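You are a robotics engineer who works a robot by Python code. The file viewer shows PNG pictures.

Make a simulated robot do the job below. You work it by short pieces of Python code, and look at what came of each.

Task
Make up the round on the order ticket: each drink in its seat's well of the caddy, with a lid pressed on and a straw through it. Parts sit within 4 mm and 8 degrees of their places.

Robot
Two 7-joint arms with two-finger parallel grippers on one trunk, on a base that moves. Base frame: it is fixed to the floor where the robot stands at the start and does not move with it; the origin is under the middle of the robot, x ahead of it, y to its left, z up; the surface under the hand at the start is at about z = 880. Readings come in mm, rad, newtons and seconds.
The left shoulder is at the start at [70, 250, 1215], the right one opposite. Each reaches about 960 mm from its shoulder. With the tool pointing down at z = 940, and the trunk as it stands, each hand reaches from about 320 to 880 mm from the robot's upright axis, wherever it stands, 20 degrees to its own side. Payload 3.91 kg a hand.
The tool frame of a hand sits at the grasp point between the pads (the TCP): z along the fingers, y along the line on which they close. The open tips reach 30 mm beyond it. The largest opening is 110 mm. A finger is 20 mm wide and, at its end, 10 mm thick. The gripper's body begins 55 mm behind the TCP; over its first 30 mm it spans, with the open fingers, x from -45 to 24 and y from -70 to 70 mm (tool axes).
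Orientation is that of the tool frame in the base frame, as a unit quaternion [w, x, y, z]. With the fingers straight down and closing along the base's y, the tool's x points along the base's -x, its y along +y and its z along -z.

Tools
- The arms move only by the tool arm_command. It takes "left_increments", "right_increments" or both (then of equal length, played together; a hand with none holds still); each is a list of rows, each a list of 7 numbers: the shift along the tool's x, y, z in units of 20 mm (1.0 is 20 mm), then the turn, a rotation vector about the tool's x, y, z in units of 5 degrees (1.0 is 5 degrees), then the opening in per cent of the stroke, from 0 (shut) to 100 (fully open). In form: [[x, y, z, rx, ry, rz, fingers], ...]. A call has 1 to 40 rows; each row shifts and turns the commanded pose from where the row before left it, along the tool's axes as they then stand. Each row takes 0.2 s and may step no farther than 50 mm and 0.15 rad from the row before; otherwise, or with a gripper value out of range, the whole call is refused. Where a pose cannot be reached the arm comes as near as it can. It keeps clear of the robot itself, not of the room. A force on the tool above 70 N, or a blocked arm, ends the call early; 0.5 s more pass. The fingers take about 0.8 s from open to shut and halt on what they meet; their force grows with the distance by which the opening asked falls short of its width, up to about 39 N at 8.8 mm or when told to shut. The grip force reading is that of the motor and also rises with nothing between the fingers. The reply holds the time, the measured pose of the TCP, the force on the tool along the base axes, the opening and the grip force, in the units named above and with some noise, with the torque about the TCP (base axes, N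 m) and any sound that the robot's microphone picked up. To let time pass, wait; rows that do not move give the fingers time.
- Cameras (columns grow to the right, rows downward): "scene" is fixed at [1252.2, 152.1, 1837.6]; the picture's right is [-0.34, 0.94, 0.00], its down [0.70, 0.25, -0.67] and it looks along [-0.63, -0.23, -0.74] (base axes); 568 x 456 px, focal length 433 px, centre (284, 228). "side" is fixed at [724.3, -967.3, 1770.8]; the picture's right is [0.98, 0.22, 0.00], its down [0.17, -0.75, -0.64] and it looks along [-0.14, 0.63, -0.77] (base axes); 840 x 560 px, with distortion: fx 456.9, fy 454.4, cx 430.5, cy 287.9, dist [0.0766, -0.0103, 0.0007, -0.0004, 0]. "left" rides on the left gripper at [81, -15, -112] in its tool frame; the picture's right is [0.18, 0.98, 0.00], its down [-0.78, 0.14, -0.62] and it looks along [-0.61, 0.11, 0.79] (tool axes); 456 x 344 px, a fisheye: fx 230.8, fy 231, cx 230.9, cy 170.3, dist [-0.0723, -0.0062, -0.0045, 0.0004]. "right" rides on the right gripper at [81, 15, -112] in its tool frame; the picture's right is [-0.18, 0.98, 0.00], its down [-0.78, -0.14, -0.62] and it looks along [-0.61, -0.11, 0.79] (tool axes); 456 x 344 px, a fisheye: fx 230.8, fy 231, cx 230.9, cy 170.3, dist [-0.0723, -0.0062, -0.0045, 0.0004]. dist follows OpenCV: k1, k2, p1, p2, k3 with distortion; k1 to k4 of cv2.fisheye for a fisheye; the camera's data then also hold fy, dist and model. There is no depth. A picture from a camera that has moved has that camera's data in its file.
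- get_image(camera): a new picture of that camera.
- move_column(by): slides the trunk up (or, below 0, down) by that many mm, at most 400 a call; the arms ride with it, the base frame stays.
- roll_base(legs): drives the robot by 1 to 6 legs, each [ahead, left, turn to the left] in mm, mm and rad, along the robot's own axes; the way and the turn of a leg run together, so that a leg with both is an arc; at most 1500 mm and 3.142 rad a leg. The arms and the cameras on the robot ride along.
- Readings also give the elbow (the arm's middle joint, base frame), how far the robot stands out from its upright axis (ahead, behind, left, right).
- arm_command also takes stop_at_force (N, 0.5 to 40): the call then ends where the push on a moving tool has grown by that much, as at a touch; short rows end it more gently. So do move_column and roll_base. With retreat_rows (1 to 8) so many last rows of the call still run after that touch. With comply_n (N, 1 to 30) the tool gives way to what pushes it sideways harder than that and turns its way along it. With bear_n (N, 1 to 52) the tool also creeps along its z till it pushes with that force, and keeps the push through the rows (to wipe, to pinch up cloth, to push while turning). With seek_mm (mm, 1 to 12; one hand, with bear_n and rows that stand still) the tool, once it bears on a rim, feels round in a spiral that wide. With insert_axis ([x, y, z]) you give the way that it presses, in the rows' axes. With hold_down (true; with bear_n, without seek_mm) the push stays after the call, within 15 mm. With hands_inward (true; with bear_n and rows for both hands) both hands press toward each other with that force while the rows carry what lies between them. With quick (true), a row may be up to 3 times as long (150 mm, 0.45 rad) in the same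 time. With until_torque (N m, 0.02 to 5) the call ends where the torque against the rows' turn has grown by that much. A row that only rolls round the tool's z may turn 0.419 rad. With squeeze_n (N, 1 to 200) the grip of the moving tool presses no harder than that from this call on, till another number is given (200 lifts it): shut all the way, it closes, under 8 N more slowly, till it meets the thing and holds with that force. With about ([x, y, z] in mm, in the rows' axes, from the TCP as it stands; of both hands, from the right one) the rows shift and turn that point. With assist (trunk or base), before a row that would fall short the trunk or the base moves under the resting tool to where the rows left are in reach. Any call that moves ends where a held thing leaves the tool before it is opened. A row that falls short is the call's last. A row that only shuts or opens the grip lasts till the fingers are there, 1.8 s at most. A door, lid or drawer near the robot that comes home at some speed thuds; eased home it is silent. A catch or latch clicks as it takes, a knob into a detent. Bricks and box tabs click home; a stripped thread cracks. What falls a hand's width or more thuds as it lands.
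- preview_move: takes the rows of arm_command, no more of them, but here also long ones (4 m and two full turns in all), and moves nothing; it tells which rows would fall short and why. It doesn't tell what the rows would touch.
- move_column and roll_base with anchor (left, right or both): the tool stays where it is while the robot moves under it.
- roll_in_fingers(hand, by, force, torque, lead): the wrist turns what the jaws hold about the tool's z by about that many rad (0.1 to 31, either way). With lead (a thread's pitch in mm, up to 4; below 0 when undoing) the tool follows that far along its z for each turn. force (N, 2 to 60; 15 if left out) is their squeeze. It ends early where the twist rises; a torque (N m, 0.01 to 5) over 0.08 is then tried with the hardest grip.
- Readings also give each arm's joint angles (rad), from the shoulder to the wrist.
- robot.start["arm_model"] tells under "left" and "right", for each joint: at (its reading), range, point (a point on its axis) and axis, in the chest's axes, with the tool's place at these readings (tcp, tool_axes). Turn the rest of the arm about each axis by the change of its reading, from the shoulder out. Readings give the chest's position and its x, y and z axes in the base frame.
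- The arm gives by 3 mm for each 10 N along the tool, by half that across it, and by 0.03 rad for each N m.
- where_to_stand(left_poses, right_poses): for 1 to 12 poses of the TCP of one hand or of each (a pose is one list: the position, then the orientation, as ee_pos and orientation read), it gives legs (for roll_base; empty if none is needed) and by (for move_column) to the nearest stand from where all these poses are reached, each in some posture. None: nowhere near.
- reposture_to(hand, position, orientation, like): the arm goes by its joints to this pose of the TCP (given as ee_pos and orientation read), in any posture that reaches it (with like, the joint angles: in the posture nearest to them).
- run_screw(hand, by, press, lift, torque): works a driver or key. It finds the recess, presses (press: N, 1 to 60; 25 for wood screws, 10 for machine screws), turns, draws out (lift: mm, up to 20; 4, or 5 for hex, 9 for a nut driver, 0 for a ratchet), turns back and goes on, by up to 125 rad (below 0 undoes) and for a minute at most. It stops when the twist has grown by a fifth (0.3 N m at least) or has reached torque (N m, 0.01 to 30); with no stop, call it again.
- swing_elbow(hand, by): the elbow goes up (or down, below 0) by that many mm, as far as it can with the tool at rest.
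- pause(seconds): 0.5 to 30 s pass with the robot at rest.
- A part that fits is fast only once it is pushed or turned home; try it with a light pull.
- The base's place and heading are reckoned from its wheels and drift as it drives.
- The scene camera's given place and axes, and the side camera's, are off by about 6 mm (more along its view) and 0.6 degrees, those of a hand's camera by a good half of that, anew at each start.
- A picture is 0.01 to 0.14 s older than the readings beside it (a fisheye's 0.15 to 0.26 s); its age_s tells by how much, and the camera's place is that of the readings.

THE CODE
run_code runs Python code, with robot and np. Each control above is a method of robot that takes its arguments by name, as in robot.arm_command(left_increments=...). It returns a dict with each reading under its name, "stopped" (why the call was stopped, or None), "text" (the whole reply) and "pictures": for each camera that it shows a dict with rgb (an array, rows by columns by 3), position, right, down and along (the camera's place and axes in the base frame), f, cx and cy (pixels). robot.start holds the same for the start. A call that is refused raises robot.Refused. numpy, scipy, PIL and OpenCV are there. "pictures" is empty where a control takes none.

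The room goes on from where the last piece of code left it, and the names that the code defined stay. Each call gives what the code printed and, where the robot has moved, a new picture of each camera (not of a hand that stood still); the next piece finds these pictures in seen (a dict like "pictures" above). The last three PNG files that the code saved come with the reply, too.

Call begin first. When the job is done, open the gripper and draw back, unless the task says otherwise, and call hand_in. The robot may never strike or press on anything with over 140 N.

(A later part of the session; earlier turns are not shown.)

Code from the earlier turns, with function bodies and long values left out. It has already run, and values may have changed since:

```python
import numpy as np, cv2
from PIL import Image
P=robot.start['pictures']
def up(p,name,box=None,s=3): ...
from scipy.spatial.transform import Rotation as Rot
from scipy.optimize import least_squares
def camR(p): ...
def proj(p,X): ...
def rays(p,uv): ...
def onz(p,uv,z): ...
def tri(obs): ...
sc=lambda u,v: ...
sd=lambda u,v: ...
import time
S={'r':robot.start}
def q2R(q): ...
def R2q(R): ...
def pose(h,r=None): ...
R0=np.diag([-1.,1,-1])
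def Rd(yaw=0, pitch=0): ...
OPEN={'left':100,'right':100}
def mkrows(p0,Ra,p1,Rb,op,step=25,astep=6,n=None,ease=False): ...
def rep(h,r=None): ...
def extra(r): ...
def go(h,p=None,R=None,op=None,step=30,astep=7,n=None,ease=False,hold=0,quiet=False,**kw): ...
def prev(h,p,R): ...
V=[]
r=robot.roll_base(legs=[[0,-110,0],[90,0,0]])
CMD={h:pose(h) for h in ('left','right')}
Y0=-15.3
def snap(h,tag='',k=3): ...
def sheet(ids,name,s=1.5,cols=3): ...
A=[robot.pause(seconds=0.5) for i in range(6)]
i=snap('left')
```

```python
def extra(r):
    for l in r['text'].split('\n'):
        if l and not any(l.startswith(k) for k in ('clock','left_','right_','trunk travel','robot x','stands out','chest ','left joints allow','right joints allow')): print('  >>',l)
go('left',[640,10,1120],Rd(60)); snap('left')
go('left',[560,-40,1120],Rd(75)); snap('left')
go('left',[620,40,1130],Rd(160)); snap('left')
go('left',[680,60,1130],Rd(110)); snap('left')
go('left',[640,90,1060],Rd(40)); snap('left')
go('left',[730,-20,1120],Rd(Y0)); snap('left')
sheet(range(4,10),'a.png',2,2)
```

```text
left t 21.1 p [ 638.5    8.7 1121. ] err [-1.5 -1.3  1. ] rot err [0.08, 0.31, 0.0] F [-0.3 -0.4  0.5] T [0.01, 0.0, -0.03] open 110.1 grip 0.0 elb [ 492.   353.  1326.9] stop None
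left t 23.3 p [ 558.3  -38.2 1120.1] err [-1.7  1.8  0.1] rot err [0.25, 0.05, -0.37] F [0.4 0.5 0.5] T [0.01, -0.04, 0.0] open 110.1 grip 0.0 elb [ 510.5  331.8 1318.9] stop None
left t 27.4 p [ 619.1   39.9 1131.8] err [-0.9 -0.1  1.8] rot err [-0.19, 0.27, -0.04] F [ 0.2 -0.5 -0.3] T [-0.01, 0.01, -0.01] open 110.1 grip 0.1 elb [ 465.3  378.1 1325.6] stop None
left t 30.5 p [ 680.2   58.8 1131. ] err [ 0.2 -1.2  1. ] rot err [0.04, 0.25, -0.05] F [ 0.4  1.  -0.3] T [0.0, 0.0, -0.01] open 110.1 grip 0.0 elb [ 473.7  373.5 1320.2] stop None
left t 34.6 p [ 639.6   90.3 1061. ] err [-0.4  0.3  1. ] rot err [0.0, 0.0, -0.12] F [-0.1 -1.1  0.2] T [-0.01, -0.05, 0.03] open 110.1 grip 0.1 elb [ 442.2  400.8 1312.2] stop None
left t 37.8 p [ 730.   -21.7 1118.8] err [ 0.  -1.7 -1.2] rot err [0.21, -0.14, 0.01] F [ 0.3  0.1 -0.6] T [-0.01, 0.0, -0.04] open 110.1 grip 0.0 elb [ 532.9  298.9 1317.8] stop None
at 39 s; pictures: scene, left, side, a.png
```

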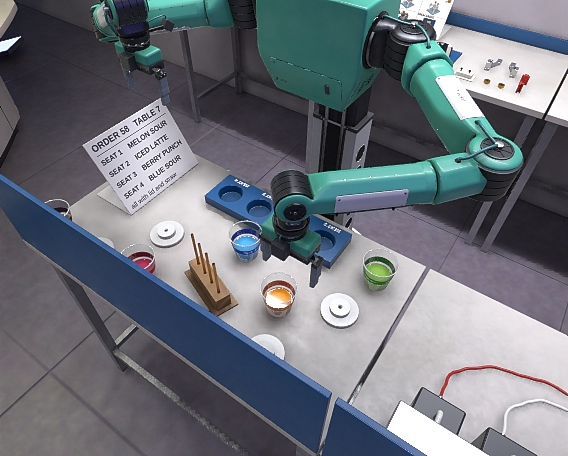

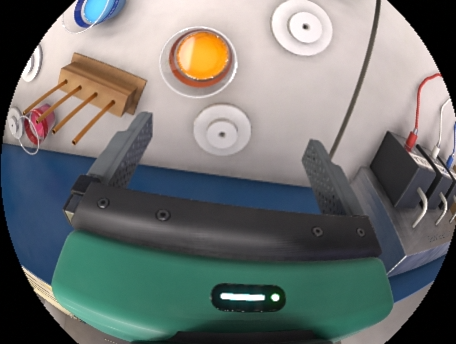

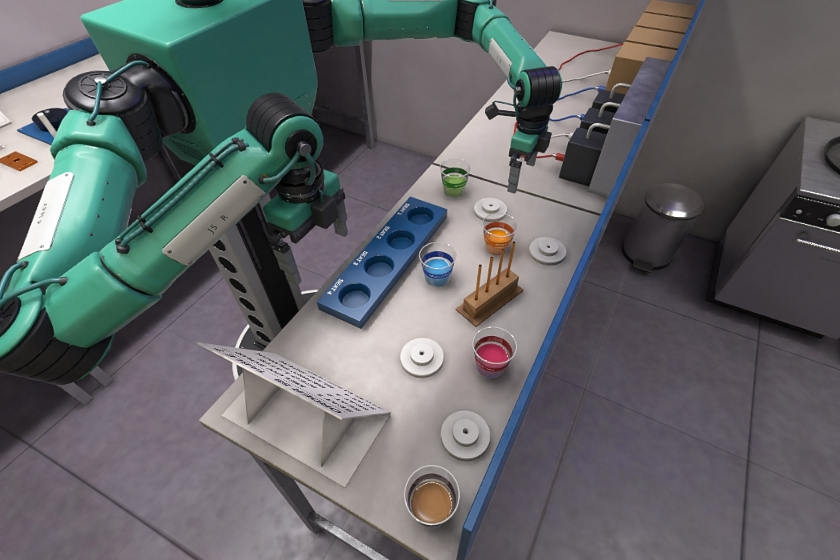

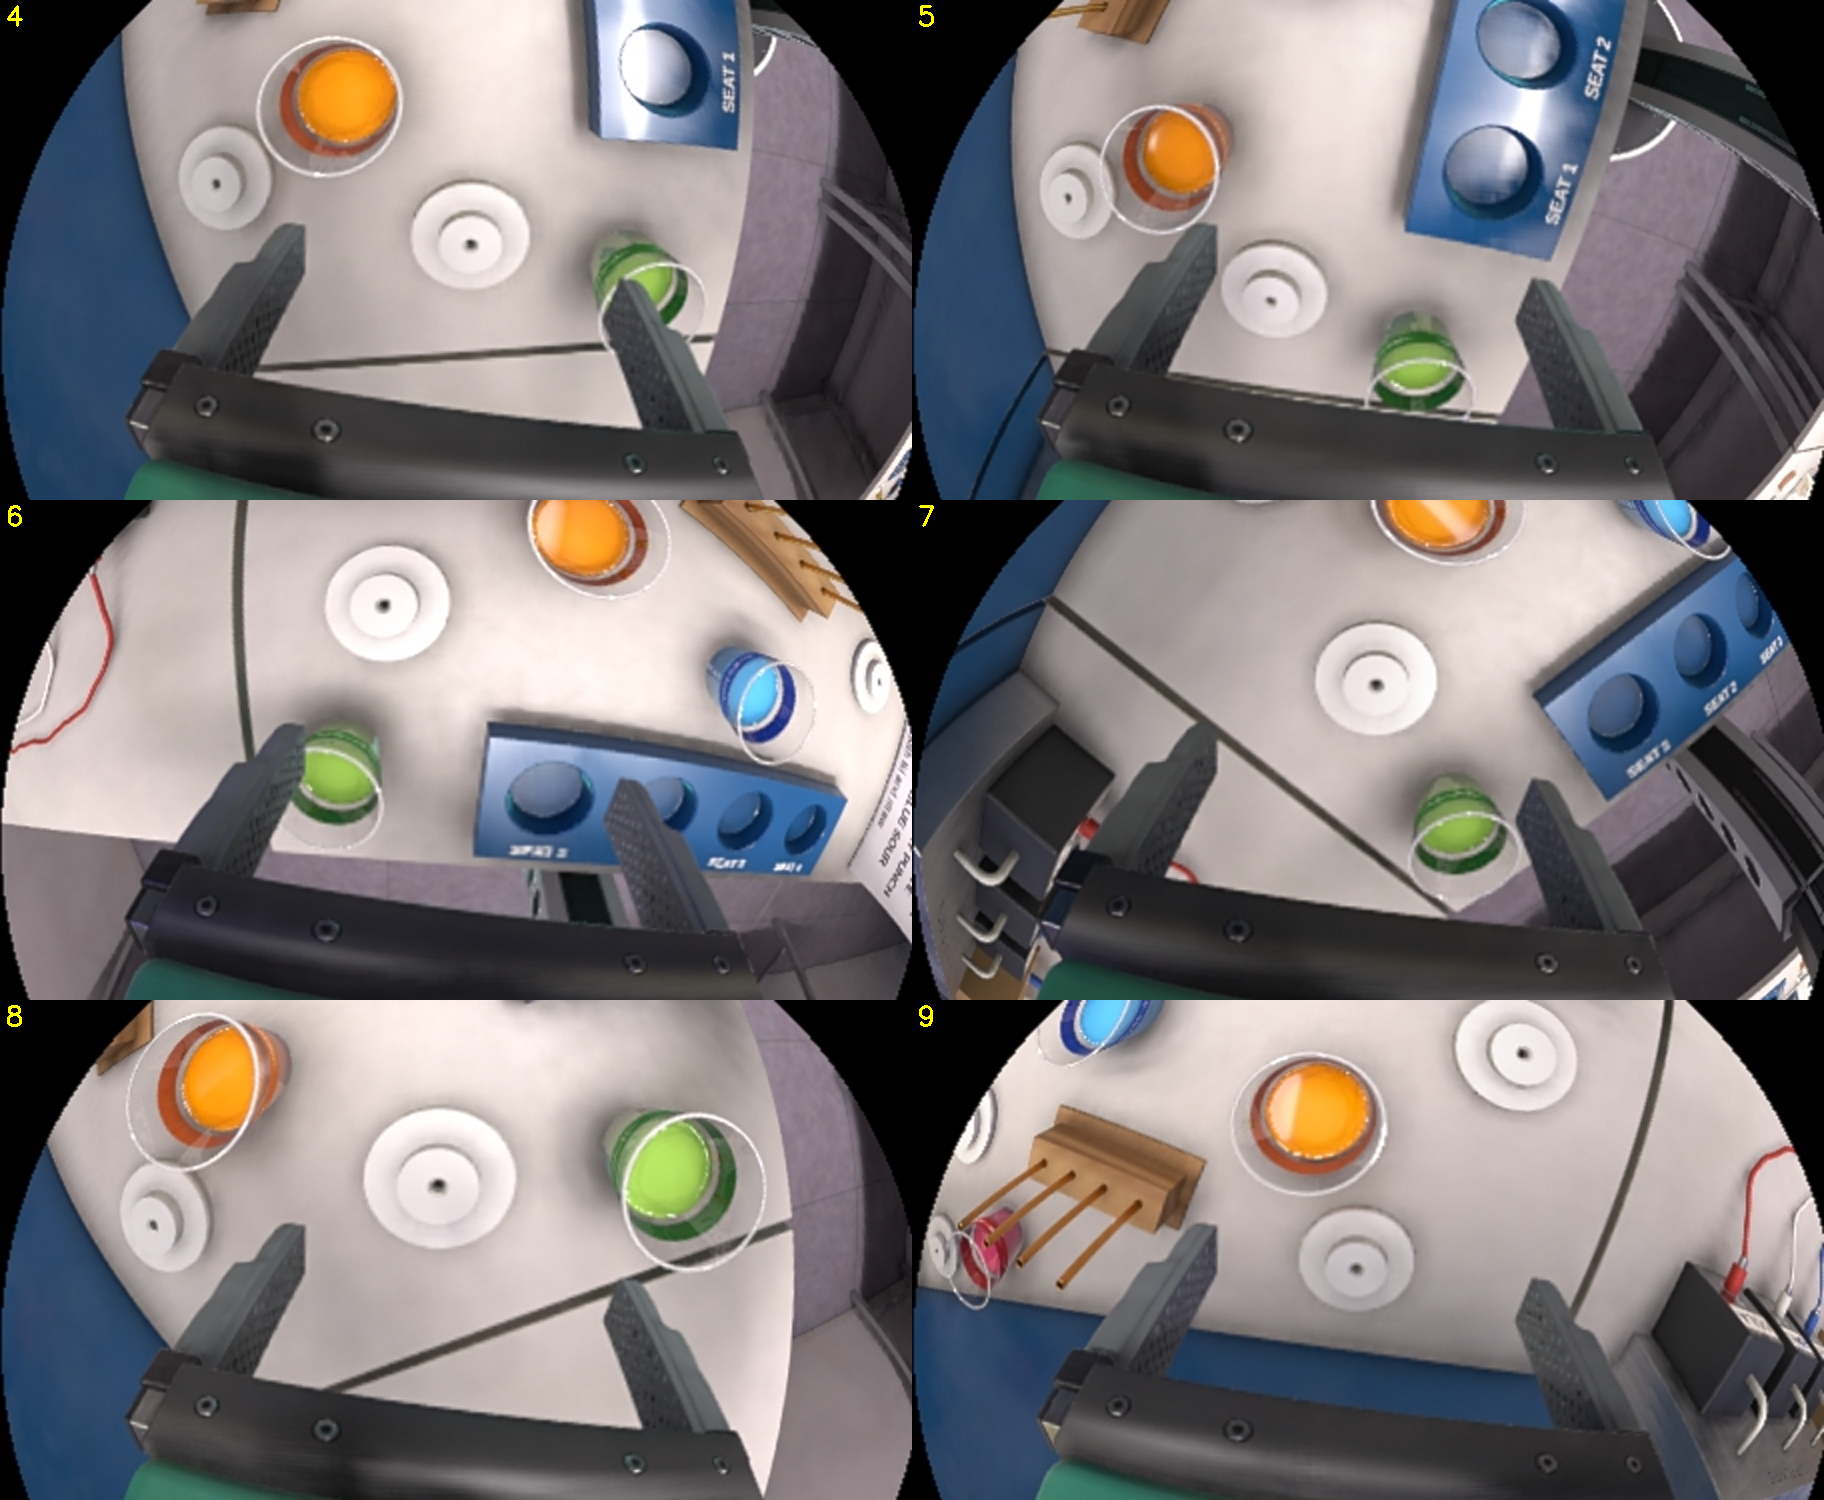

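```python
def dirv(yaw): return np.array([np.cos(np.radians(yaw)),np.sin(np.radians(yaw)),0])
pt=np.array([700,-60,1030])-dirv(-40)*25
prev('left',pt+[0,0,60],Rd(-40,50))
go('left',pt+[0,0,60],Rd(-40,50)); go('left',pt); i=snap('left'); up(V[i],'a.png',(130,0,330,150),6)
```

```text
every row is in reach
left t 40.8 p [ 679.8  -44.6 1089.9] err [-1.  -0.7 -0.1] rot err [-0.07, 0.12, -0.21] F [ 0.6  0.4 -0.6] T [0.0, -0.01, -0.03] open 110.1 grip 0.2 elb [ 444.   394.7 1278.7] stop None
left t 41.7 p [ 681.   -42.  1029.8] err [ 0.2  1.9 -0.2] rot err [-0.19, 0.21, -0.12] F [ 0.6 -0.6 -0.6] T [-0.01, -0.04, -0.01] open 110.1 grip 0.0 elb [ 444.4  385.2 1249.8] stop None
at 43 s; pictures: scene, left, side, a.png
```

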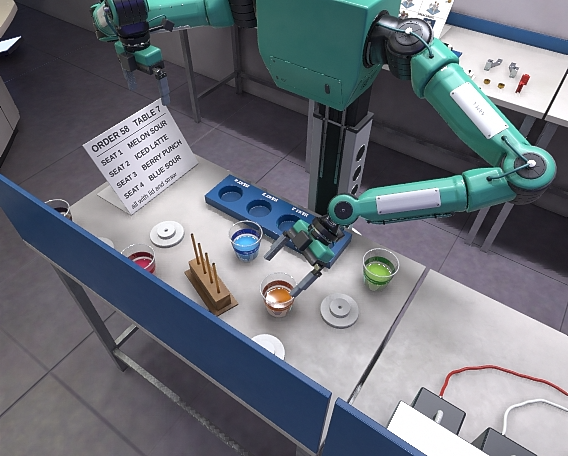

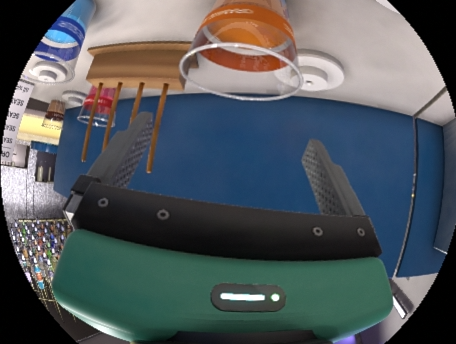

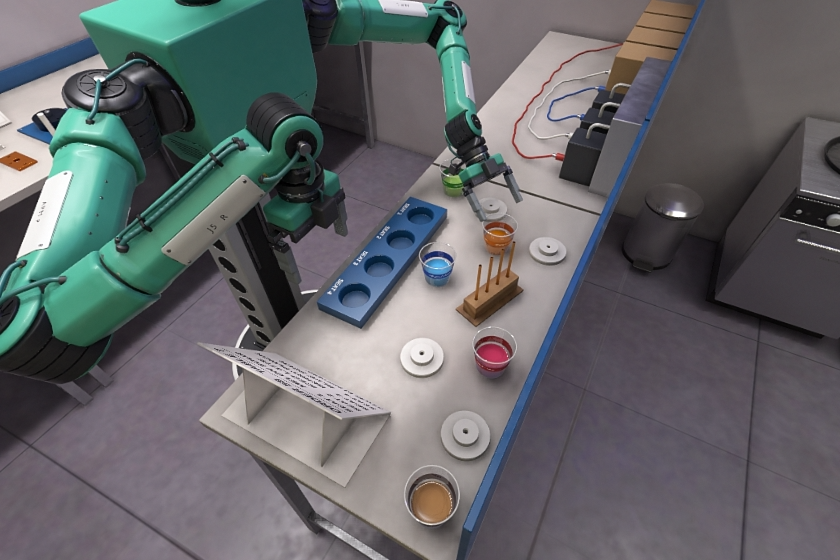

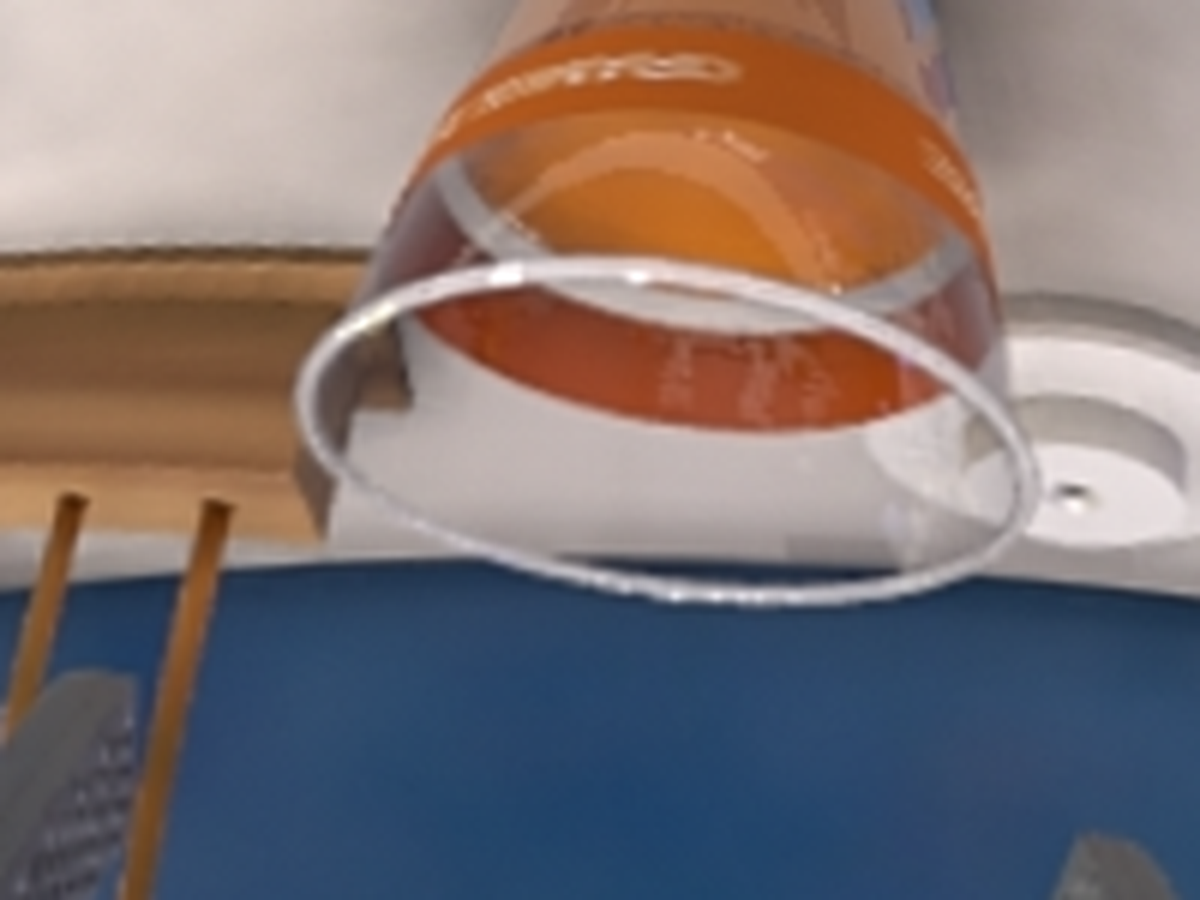

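```python
up(V[10]['rgb'][::-1,::-1][344-50:344,456-300:456-190].copy(),'b.png',None,8)
go('left',pt+[0,0,70],quiet=True)
pt=np.array([545,156,1025])-dirv(0)*20
prev('left',pt+[0,0,75],Rd(0,45))
go('left',pt+[0,0,75],Rd(0,45)); go('left',pt); i=snap('left'); up(V[i]['rgb'][::-1,::-1][344-130:344,456-330:456-130].copy(),'a.png',None,6)
```

```text
left hand would fall short: row 5, 6 (row 5: joint 4, 5 at its end (1 is at the shoulder); short by 36.0 mm and 0.105 rad; the last pose is in reach with the trunk moved by 100.0 mm; with assist the robot looks for a place from which the rows are in reach)
left t 45.6 p [ 574.7   91.9 1101.1] err [ 49.7 -64.1   1.1] rot err [-0.4, -1.57, -12.84] F [-0.4 -0.6 -0.6] T [0.02, -0.04, 0.02] open 110.1 grip 0.1 elb [ 334.5  464.4 1330.3] stop None
  >> left hand out of reach, approached as far as the arm can: row 7 (row 7: joint 4, 5 at its end (1 is at the shoulder); short by 24.0 mm and 0.07 rad)
left t 49.5 p [ 575.4   91.5 1027.8] err [ 50.4 -64.5   2.8] rot err [-0.46, -1.57, -12.99] F [-0.1 -0.9 -1.2] T [-0.01, 0.02, -0.03] open 110.1 grip 0.2 elb [ 172.3  363.1 1057. ] stop None
at 51 s; pictures: scene, left, side, b.png, a.png
```

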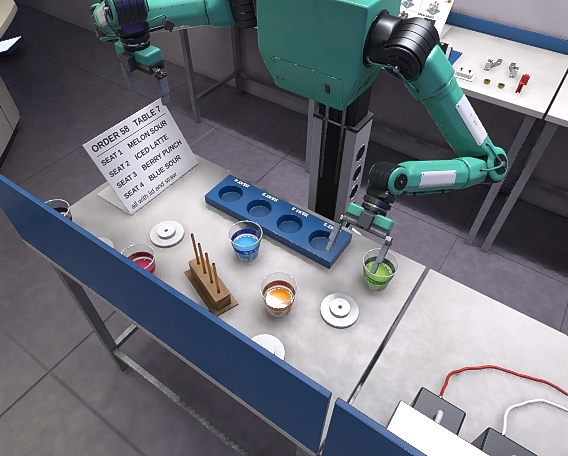

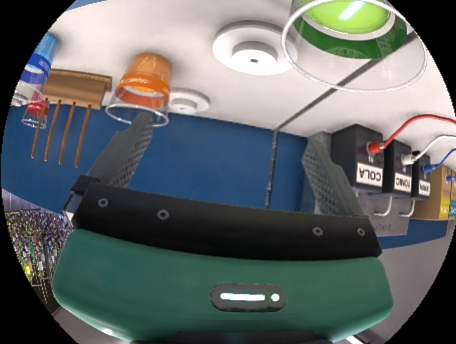

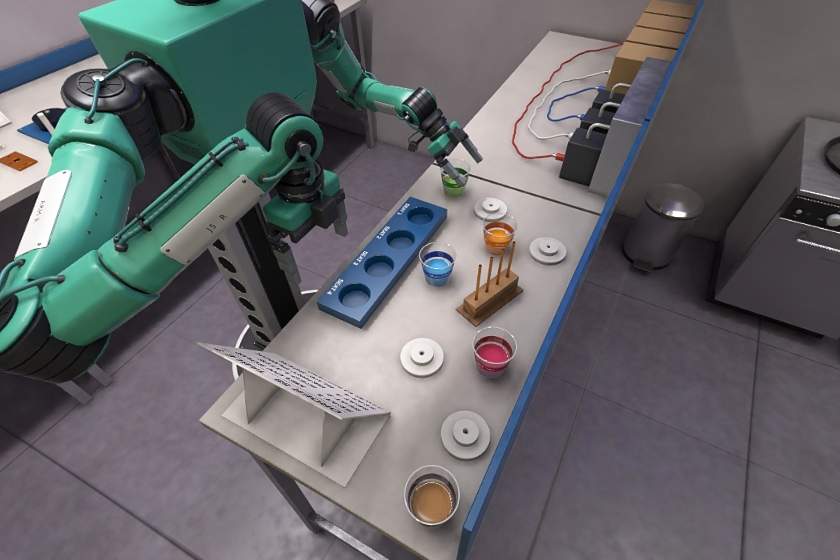

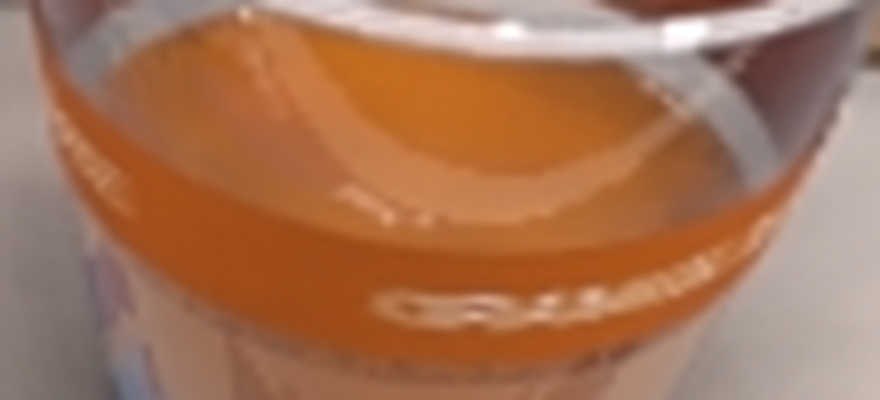

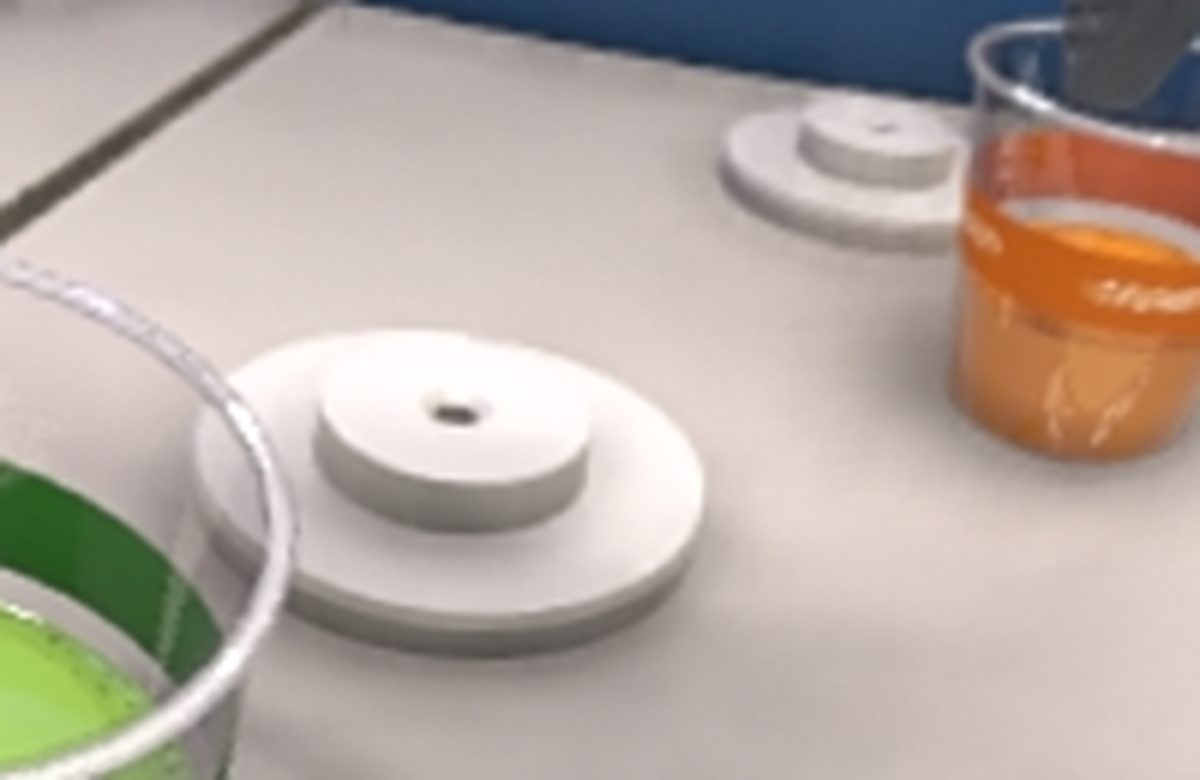

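```python
class Abort(Exception): pass
def go(h,p=None,R=None,op=None,step=30,astep=7,n=None,ease=False,hold=0,quiet=False,check=True,**kw):
    p0,Ra=CMD[h]
    p=p0 if p is None else np.array(p,float); R=Ra if R is None else R
    if op is not None: OPEN[h]=op
    if check and (np.linalg.norm(p-p0)>8 or not np.allclose(R,Ra,atol=0.03)):
        t=robot.preview_move(**{h+'_increments':mkrows(p0,Ra,p,R,OPEN[h],45,8)})['text']
        if 'every row is in reach' not in t: print(t); raise Abort('preview')
    rows=mkrows(p0,Ra,p,R,OPEN[h],step,astep,n,ease)+[[0,0,0,0,0,0,OPEN[h]]]*hold
    for i in range(0,len(rows),40):
        r=robot.arm_command(**{h+'_increments':rows[i:i+40]},**kw); S['r']=r
        if r['stopped']: break
    CMD[h]=(p,R)
    far=np.linalg.norm(pose(h)[0]-p)>7
    if not quiet or r['stopped'] or far: rep(h); extra(r)
    if r['stopped'] or far:
        CMD[h]=pose(h)
        if not kw.get('stop_at_force') and not kw.get('bear_n'): raise Abort('stopped or far')
    return r
CMD['left']=pose('left')
go('left',CMD['left'][0]+[20,0,90])
r=robot.swing_elbow(hand='left',by=200); S['r']=r; rep('left'); extra(r); print(r['left_joint angles'])
prev('left',[600,120,1150],Rd(Y0))
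```

```text
left t 51.8 p [ 596.9   93.3 1117.2] err [ 2.6  2.  -0.9] rot err [0.0, 0.0, 0.0] F [ 0.3 -0.6  0.1] T [0.01, 0.0, -0.03] open 110.1 grip 0.0 elb [ 241.4  372.7 1072. ] stop None
left t 53.4 p [ 597.    93.2 1116.7] err [ 2.7  1.9 -1.4] rot err [-0.05, -0.04, 0.09] F [-0.2 -0.6 -0.2] T [0.02, -0.02, 0.04] open 110.1 grip 0.1 elb [ 315.8  461.3 1277.1] stop None
[0.007, 1.396, -0.333, 2.484, -2.681, 1.121, -1.943]
every row is in reach
at 53 s; pictures: scene, left, side
```

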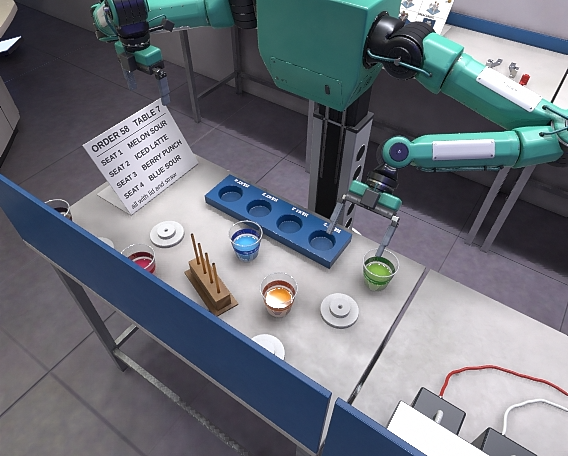

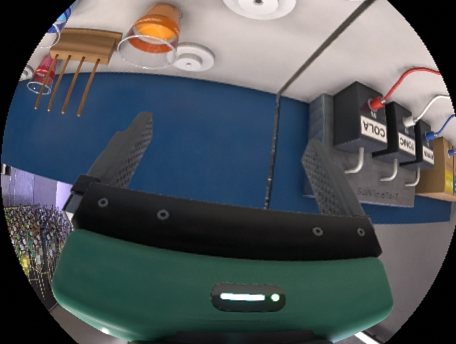

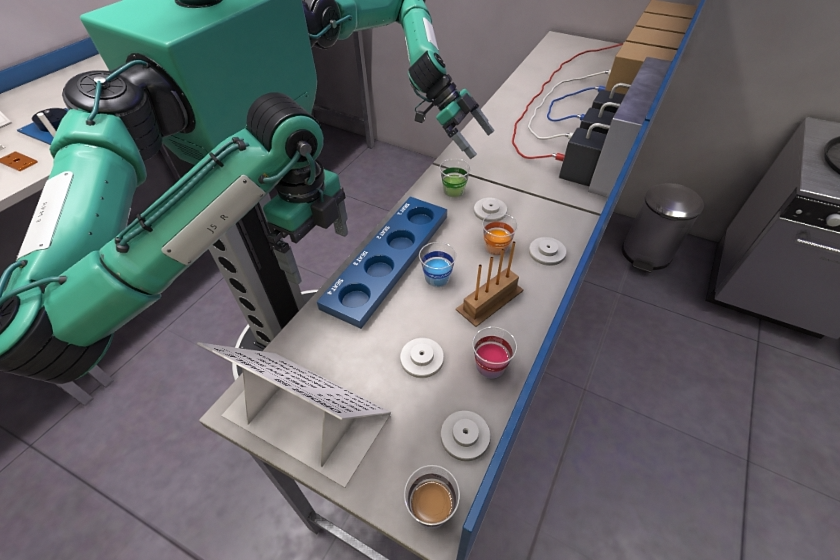

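```python
go('left',[600,200,1180],Rd(10)); print(S['r']['left_joint angles']); snap('left')
n0=len(V)
snap('right')
for p,y in [([470,-330,1140],Y0),([450,-200,1130],Y0),([520,-200,1130],-80),([560,-330,1130],-110),([520,-300,1130],-190),([600,-450,1130],-60),([690,-330,1130],Y0),([650,-600,1140],-30)]:
    go('right',p,Rd(y)); snap('right')
print(S['r']['right_joint angles'])
sheet(range(n0,len(V)),'a.png',1.4,3)
```

```text
left t 55.5 p [ 603.   200.7 1178.2] err [ 3.   0.7 -1.8] rot err [0.0, 0.0, 0.1] F [-0.1  0.   0.3] T [0.0, 0.0, 0.02] open 110.1 grip 0.1 elb [ 341.   457.9 1293.3] stop None
[0.421, 1.391, -0.262, 2.089, -1.637, 1.792, -2.124]
right t 60.2 p [ 468.6 -326.4 1139.1] err [-1.4  3.6 -0.9] rot err [0.02, 0.11, -0.21] F [ 0.  -0.5  0.3] T [-0.02, 0.02, -0.03] open 110.0 grip 0.1 elb [ 336.1 -674.6 1285.2] stop None
right t 62.8 p [ 449.1 -200.  1128.3] err [-0.9  0.  -1.7] rot err [0.02, 0.11, -0.21] F [ 0.6 -0.2  0.4] T [0.0, 0.04, 0.01] open 110.0 grip 0.1 elb [ 408.2 -564.6 1267. ] stop None
right t 66.8 p [ 519.9 -199.1 1129.4] err [-0.1  0.9 -0.6] rot err [0.07, 0.09, 0.14] F [0.9 0.3 0.2] T [0.03, 0.02, 0.03] open 110.0 grip 0.0 elb [ 415.8 -548.9 1252.7] stop None
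right t 69.2 p [ 561.2 -328.1 1131.3] err [1.2 1.9 1.3] rot err [0.16, -0.03, 0.05] F [-0.3 -0.1 -0.6] T [-0.01, 0.0, -0.01] open 110.0 grip 0.0 elb [ 356.4 -635.2 1253.9] stop None
right hand would fall short: row 4, 5, 6, 7, 8, 9, 10, 11 (row 4: joint 3, 7 at its end (1 is at the shoulder); short by 4.0 mm and 0.122 rad; another posture of the arm reaches the last pose; with assist the robot looks for a place from which the rows are in reach)
Traceback (most recent call last):
  File "code10", line 6, in <module>
    go('right',p,Rd(y)); snap('right')
    ~~^^^^^^^^^^^^^^^^^
  File "code9", line 9, in go
    if 'every row is in reach' not in t: print(t); raise Abort('preview')
                                                   ^^^^^^^^^^^^^^^^^^^^^^
Abort: preview
at 70 s; pictures: scene, right, left, side
```

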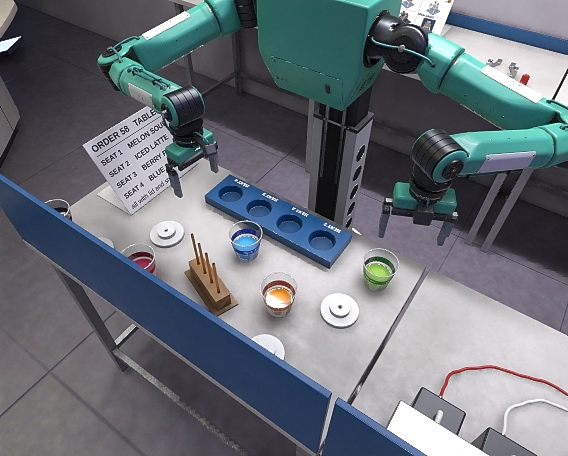

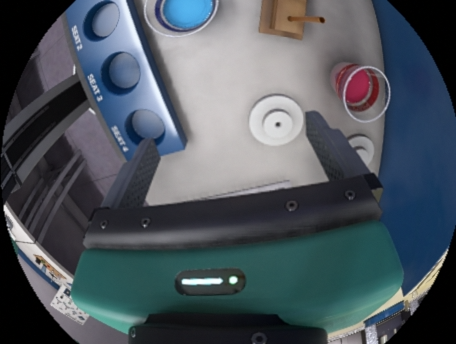

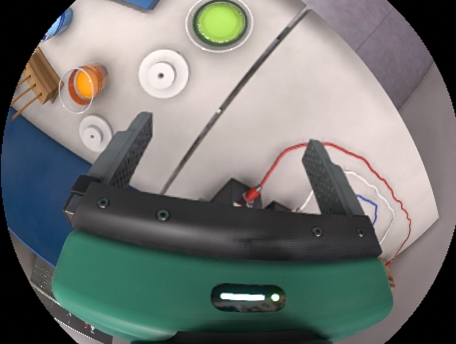

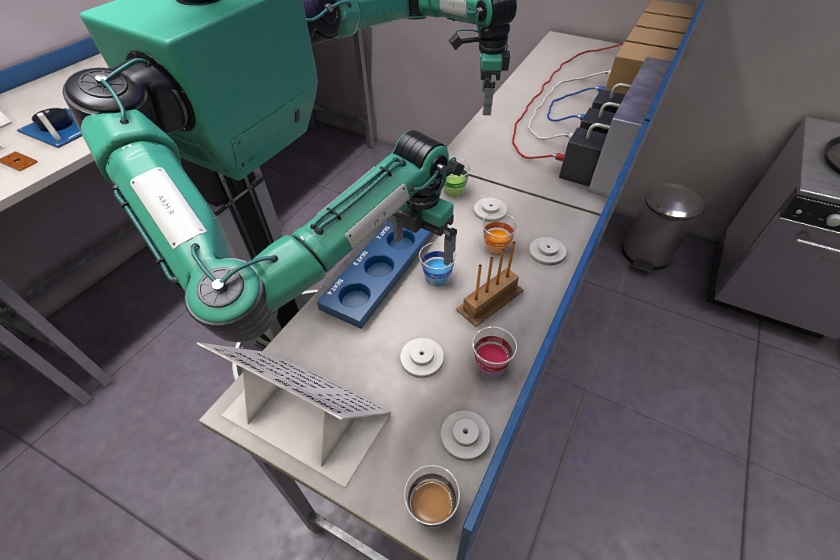

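```python
r=robot.swing_elbow(hand='right',by=80); S['r']=r; rep('right'); extra(r); print(r['right_joint angles'])
for p,y in [([600,-450,1130],-60),([650,-600,1140],-30),([690,-450,1130],Y0),([690,-330,1130],30),([600,-330,1130],80),([540,-300,1130],150),([540,-280,1130],60)]:
    go('right',p,Rd(y)); snap('right')
print(S['r']['right_joint angles'])
sheet(range(n0,len(V)),'a.png',1.4,3)
```

```text
right t 71.3 p [ 561.  -329.1 1133.2] err [1.  0.9 3.2] rot err [0.13, -0.19, 0.21] F [-0.2  0.2  0. ] T [0.0, -0.02, 0.01] open 110.0 grip 0.1 elb [ 365.  -645.4 1332.1] stop None
[1.506, 0.476, -1.58, 1.829, 1.501, -1.545, 3.002]
right t 73.4 p [ 598.7 -451.1 1130. ] err [-1.3 -1.1  0. ] rot err [-0.04, 0.16, 0.41] F [-1.1  0.  -0.3] T [-0.01, 0.01, 0.0] open 110.0 grip 0.0 elb [ 316.4 -697.5 1338.9] stop None
right t 76.1 p [ 650.  -599.3 1141.6] err [0.  0.7 1.6] rot err [0.03, 0.11, 0.34] F [-0.6  0.1  0.7] T [-0.01, 0.0, 0.02] open 110.0 grip 0.0 elb [ 295.5 -713.8 1348.9] stop None
right t 78.9 p [ 692.4 -448.4 1133.9] err [2.4 1.6 3.9] rot err [-0.14, -0.21, 0.13] F [-0.1 -0.7  0.8] T [0.0, 0.01, 0.01] open 110.0 grip 0.1 elb [ 373.3 -640.2 1340.8] stop None
right t 81.9 p [ 692.5 -328.9 1131.5] err [2.5 1.1 1.5] rot err [0.14, -0.08, 0.27] F [-0.3  0.2 -0.1] T [-0.02, 0.02, 0.01] open 110.0 grip 0.1 elb [ 412.9 -580.  1340.7] stop None
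right t 85.1 p [ 601.4 -328.1 1131.4] err [1.4 1.9 1.4] rot err [-0.25, -0.06, 0.18] F [ 0.2 -0.6  0. ] T [0.03, 0.01, 0.07] open 110.0 grip 0.1 elb [ 380.8 -626.6 1343. ] stop None
right t 88.9 p [ 541.7 -298.3 1130.2] err [1.7 1.7 0.2] rot err [-0.08, 0.14, 0.2] F [ 1.3 -0.2  0.4] T [0.03, -0.04, 0.01] open 110.0 grip 0.1 elb [ 378.  -632.1 1344. ] stop None
right t 92.9 p [ 539.8 -279.3 1130.3] err [-0.2  0.7  0.3] rot err [-0.2, -0.11, -0.1] F [ 0.4  0.1 -0.4] T [0.0, 0.01, 0.02] open 110.0 grip 0.1 elb [ 387.5 -618.1 1341.9] stop None
[1.538, 0.387, -1.616, 1.871, 1.522, -1.527, 0.168]
at 94 s; pictures: scene, right, side, a.png
```

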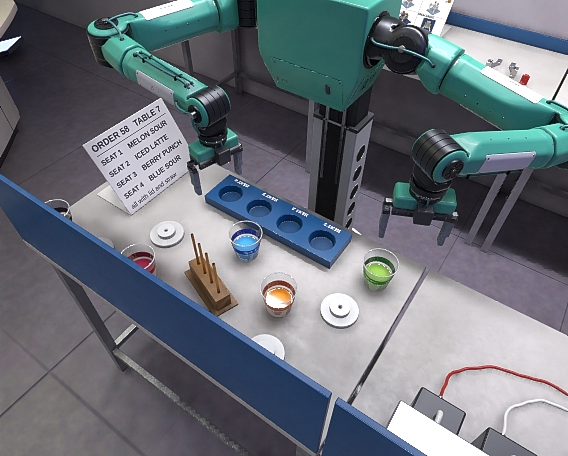

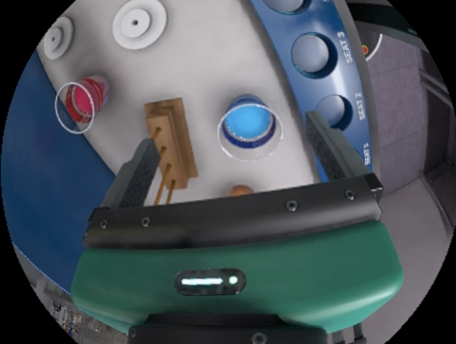

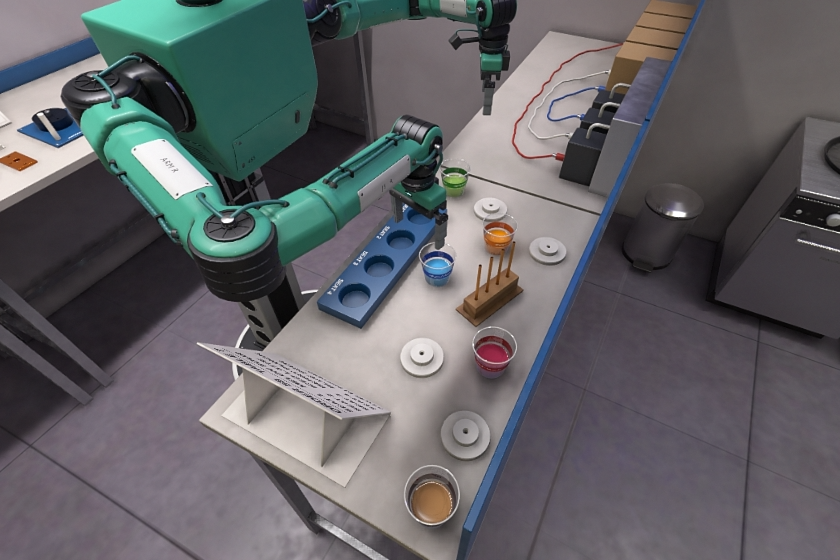

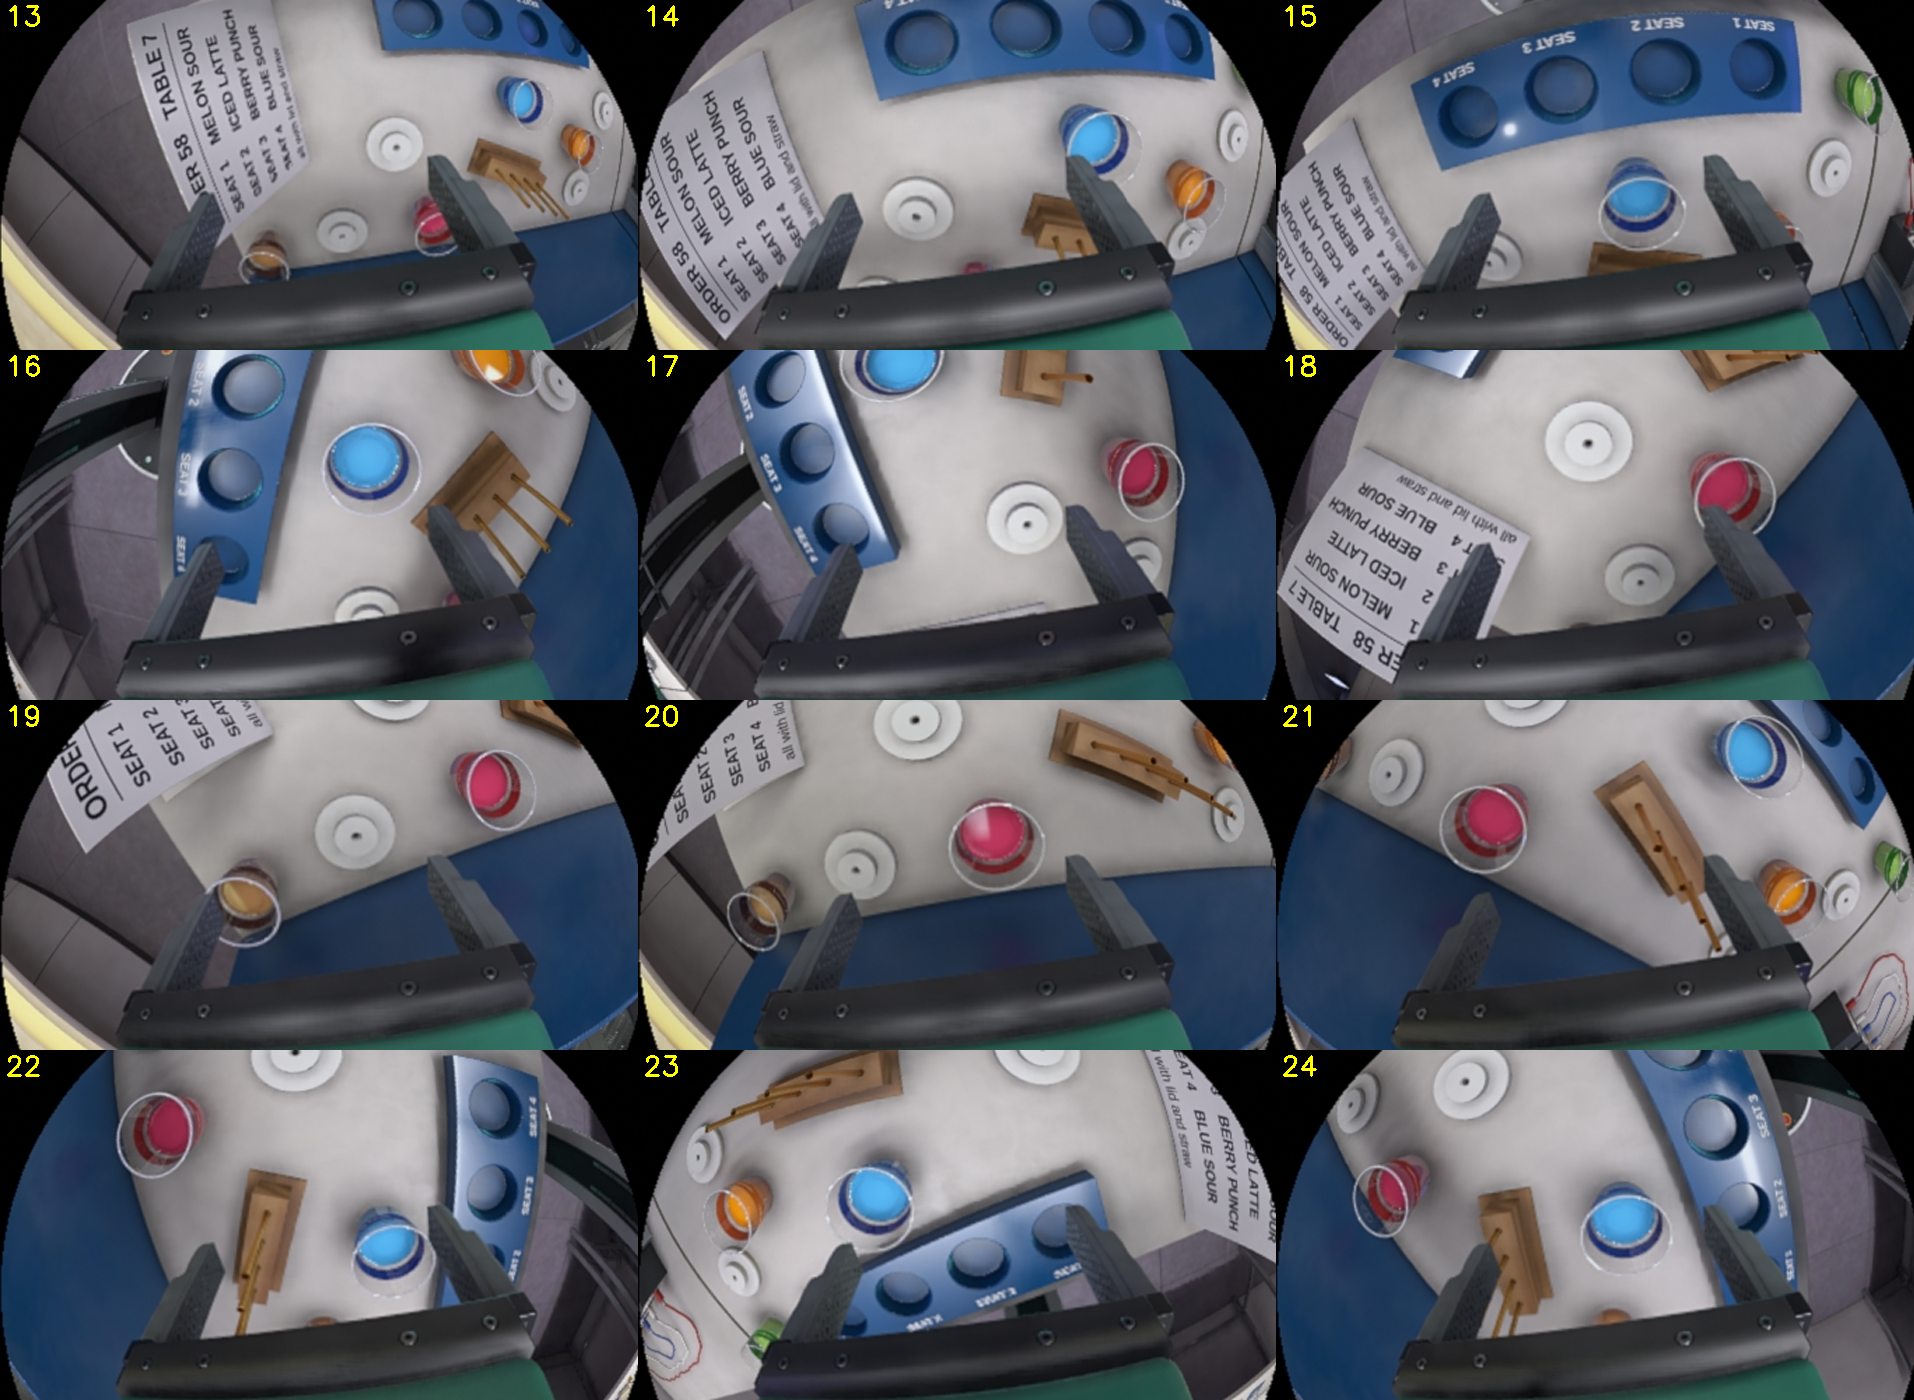

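```python
from scipy import ndimage as ndi
MASK={}
for h,poly in {'left':[(0,690),(180,690),(190,590),(235,525),(265,520),(345,395),(380,385),(420,335),(460,335),(462,410),(388,558),(640,600),(775,612),(960,640),(903,480),(928,416),(962,418),(1035,505),(1105,645),(1155,745),(1368,745),(1368,1032),(0,1032)],
 'right':[(0,740),(245,740),(275,625),(305,612),(370,490),(395,480),(435,412),(462,412),(485,460),(435,615),(982,540),(917,390),(913,332),(952,331),(1022,383),(1092,517),(1132,517),(1152,640),(1368,660),(1368,1032),(0,1032)]}.items():
    m=np.ones((344,456),np.uint8); cv2.fillPoly(m,[np.round(np.array(poly)/3).astype(np.int32)],0)
    yy,xx=np.mgrid[:344,:456]; m[np.hypot(xx-230.9,yy-170.3)>218]=0; m[:2]=0
    MASK[h]=cv2.erode(m,np.ones((5,5),np.uint8))>0
CAMT={'left':np.zeros(6),'right':np.zeros(6),'side':np.zeros(6),'scene':np.zeros(6)}
def cal(p,d=None,e=None):
    d=CAMT[p['cam']] if d is None else d
    if e is not None: d=d+e
    q=dict(p); M=camR(p); q['position']=p['position']+M.T@d[:3]
    M2=Rot.from_rotvec(np.radians(d[3:])).as_matrix().T@M; q['right'],q['down'],q['along']=M2; return q
def gray(p):
    if 'g' not in p: p['g']=p['rgb'].astype(np.float32).mean(2)
    return p['g']
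def okpx(p,uv):
    uv=np.atleast_2d(uv); H,W=p['rgb'].shape[:2]
    ok=(uv[:,0]>2)&(uv[:,0]<W-3)&(uv[:,1]>2)&(uv[:,1]<H-3)
    m=p.get('mask',MASK.get(p['cam']))
    if m is not None:
        i=np.clip(np.round(uv).astype(int),0,[W-1,H-1]); ok&=m[i[:,1],i[:,0]]
    return ok
def hole(p,uv,w=10):
    if not okpx(p,uv)[0]: return None
    g=gray(p); d=ndi.gaussian_filter(g,3)-ndi.gaussian_filter(g,1)
    bg=ndi.median_filter(g,11); d=d*(bg>140)
    u,v=np.round(uv).astype(int); v0=max(0,v-w); u0=max(0,u-w); s=d[v0:v+w+1,u0:u+w+1]
    a,b=np.unravel_index(s.argmax(),s.shape); a+=v0;b+=u0
    if s.max()<8 or not okpx(p,[b,a])[0] or a<4: return None
    t=np.clip(bg[a,b]-g[a-4:a+5,b-4:b+5]-0.35*(bg[a,b]-g[a,b]),0,None); yy,xx=np.mgrid[-4:5,-4:5]; t=t*(np.hypot(xx,yy)<4.2)
    return np.array([b+(t*xx).sum()/t.sum(),a+(t*yy).sum()/t.sum()])
L={'A':[662,87,905],'B':[838,-47,905],'C':[584,-449,905],'D':[710,-600,905]}
for k in L:
    obs=[]
    for i,p in enumerate(V):
        if i in(10,11): continue
        uv=hole(p,proj(p,L[k])[0])
        if uv is not None: obs.append((i,uv))
    while True:
        X,e=tri([(V[i],uv) for i,uv in obs])
        if max(e)<9: break
        obs.pop(int(np.argmax(e)))
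    L[k]=X; print(k,X,[(o[0],round(x,1)) for o,x in zip(obs,e)])
```

```text
A [658.   90.6 896.1] [(0, 2.4), (1, 2.6), (2, 0.7), (3, 1.8), (4, 1.9), (5, 4.0), (6, 8.2), (7, 4.6), (8, 2.7), (9, 5.6), (12, 4.7), (14, 2.7), (15, 3.6), (21, 2.6)]
B [830.6 -48.5 903.2] [(0, 3.6), (4, 2.2), (5, 3.8), (8, 0.7), (9, 4.7), (12, 2.9), (23, 3.2)]
C [ 581.8 -447.7  900.5] [(0, 4.0), (1, 4.4), (13, 1.6), (14, 2.5), (17, 6.3), (18, 3.8), (20, 0.6), (24, 5.1)]
D [ 715.6 -604.9  883.8] [(1, 7.0), (3, 3.9), (13, 2.3), (18, 1.1), (19, 5.6), (20, 5.3), (21, 8.4)]
at 94 s; pictures: none, as the robot has not moved
```

```python
def circ(c,r,th,R=None):
    q=np.stack([r*np.cos(th),r*np.sin(th),0*th],1)
    if R is not None: q=q@R.T
    return np.array(c,float)+q
def meas(p,c,r,kind,w=4,N=48,R=None,thr=None,arc=None):
    th=np.arange(N)*2*np.pi/N if arc is None else np.radians(np.linspace(*arc,N))
    uv=proj(p,circ(c,r,th,R)); t=proj(p,circ(c,r,th+.01,R))-uv; t/=np.linalg.norm(t,axis=1)[:,None]; n=np.stack([t[:,1],-t[:,0]],1)
    n*=np.sign(((uv-proj(p,c))*n).sum(1))[:,None]
    s=np.arange(-w-2,w+2.01,0.25); out=[]; g=gray(p); ok=okpx(p,uv)
    for i in np.where(ok)[0]:
        pr=np.mean([ndi.map_coordinates(g,[uv[i,1]+n[i,1]*s+t[i,1]*o,uv[i,0]+n[i,0]*s+t[i,0]*o],order=1,mode='nearest') for o in(-1,0,1)],0)
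        if kind=='ridge': f=-ndi.gaussian_filter1d(pr,3.5,order=2)*16; T=3
        else: f=ndi.gaussian_filter1d(pr,2.5,order=1)*4; f={'up':f,'down':-f,'abs':abs(f)}[kind]; T=3
        f=f[8:-8]; j=f.argmax()
        if 0<j<len(f)-1 and f[j]>(thr or T):
            o=0.5*(f[j-1]-f[j+1])/(f[j-1]-2*f[j]+f[j+1]); out.append([th[i],*(uv[i]+n[i]*(s[8+j]+o*.25)),*n[i]])
    return np.array(out).reshape(-1,5)
def cres(p,c,r,m,R=None):
    uv=proj(p,circ(c,r,m[:,0],R)); return ((m[:,1:3]-uv)*m[:,3:5]).sum(1)
def bundle(ids,O,w=4,hw=6,free=('left','right'),sig=(1.0,0.12)):
    # O: name -> dict(c, r, kind, group); circles of one group share z and r
    ob=[]
    for i in ids:
        p=cal(V[i],e=V[i].get('e')); gray(V[i]); p['g']=V[i]['g']
        for k,o in O.items():
            dv=np.array(o['c'])-p['position']
            if np.linalg.norm(dv)>520 and p['cam'] in MASK: continue
            if o['kind']=='hole':
                uv=hole(p,proj(p,o['c'])[0],hw)
                if uv is not None: ob.append((i,k,uv))
            else:
                m=meas(p,o['c'],o['r'],o['kind'],w)
                if len(m)>=16: ob.append((i,k,m))
    G=sorted({o['g'] for o in O.values()}); K=list(O)
    x0=np.concatenate([CAMT[h] for h in free]+[O[k]['c'][:2] for k in K]+[[[o for o in O.values() if o['g']==g][0]['c'][2],[o for o in O.values() if o['g']==g][0]['r']] for g in G]+[V[i].get('e',np.zeros(6)) for i in ids])
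    a=6*len(free); b=a+2*len(K); c=b+2*len(G)
    def un(x):
        C=dict(CAMT); C.update({h:x[6*j:6*j+6] for j,h in enumerate(free)})
        return C,{k:(np.array([*x[a+2*j:a+2*j+2],x[b+2*G.index(O[k]['g'])]]),x[b+2*G.index(O[k]['g'])+1]) for j,k in enumerate(K)},{i:x[c+6*j:c+6*j+6] for j,i in enumerate(ids)}
    def f(x,lst=False):
        C,X,E=un(x); cams={i:cal(V[i],C[V[i]['cam']],E[i]) for i in ids}; R=[]
        for i,k,m in ob:
            R.append((proj(cams[i],X[k][0])[0]-m)/0.5 if O[k]['kind']=='hole' else cres(cams[i],*X[k],m)/1.0)
        if lst: return R
        pr=[E[i]/np.repeat(sig,3) for i in ids]+[C[h]/np.repeat([5,.6],3) for h in free]+[(x[b:c]-x0[b:c])/50]
        R=np.concatenate(R); R=np.sign(R)*np.sqrt(np.log1p((R/.7)**2))*.7
        return np.concatenate([R]+pr)
    s=least_squares(f,x0,max_nfev=12,x_scale='jac'); C,X,E=un(s.x)
    for h in free: CAMT[h]=C[h]
    for k in K: O[k]['c'],O[k]['r']=X[k]
    for i in ids: V[i]['e']=E[i]
    print('median res',round(float(np.median(abs(np.concatenate(f(s.x,True))))),2),'n',len(ob),'view noise',np.round(np.std([E[i] for i in ids],0),2).tolist())
    return ob
O={'h'+k:dict(c=np.array([*L[k][:2],899]),r=0,kind='hole',g='hole') for k in L}
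O['hD']['c'][:2]=[708,-599]
ids=[i for i in range(len(V)) if i not in(10,11)]
t0=time.time()
bundle(ids,O,hw=8); bundle(ids,O,hw=4); print(time.time()-t0)
print({h:np.round(CAMT[h],2).tolist() for h in CAMT}); print({k:o['c'] for k,o in O.items()})
```

```text
median res 0.11 n 25 view noise [0.17, 0.18, 0.07, 0.02, 0.02, 0.01]
median res 0.11 n 25 view noise [0.17, 0.18, 0.07, 0.02, 0.02, 0.01]
16.730386972427368
{'left': [-0.18, 2.77, 4.39, -0.2, 0.03, -0.0], 'right': [2.58, 3.45, 0.4, -0.11, -0.11, 0.25], 'side': [0.0, 0.0, 0.0, 0.0, 0.0, 0.0], 'scene': [0.0, 0.0, 0.0, 0.0, 0.0, 0.0]}
{'hA': array([659.6,  90.5, 902. ]), 'hB': array([833.9, -45.1, 902. ]), 'hC': array([ 586.1, -446.9,  902. ]), 'hD': array([ 711.5, -599. ,  902. ])}
at 94 s; pictures: none, as the robot has not moved
```

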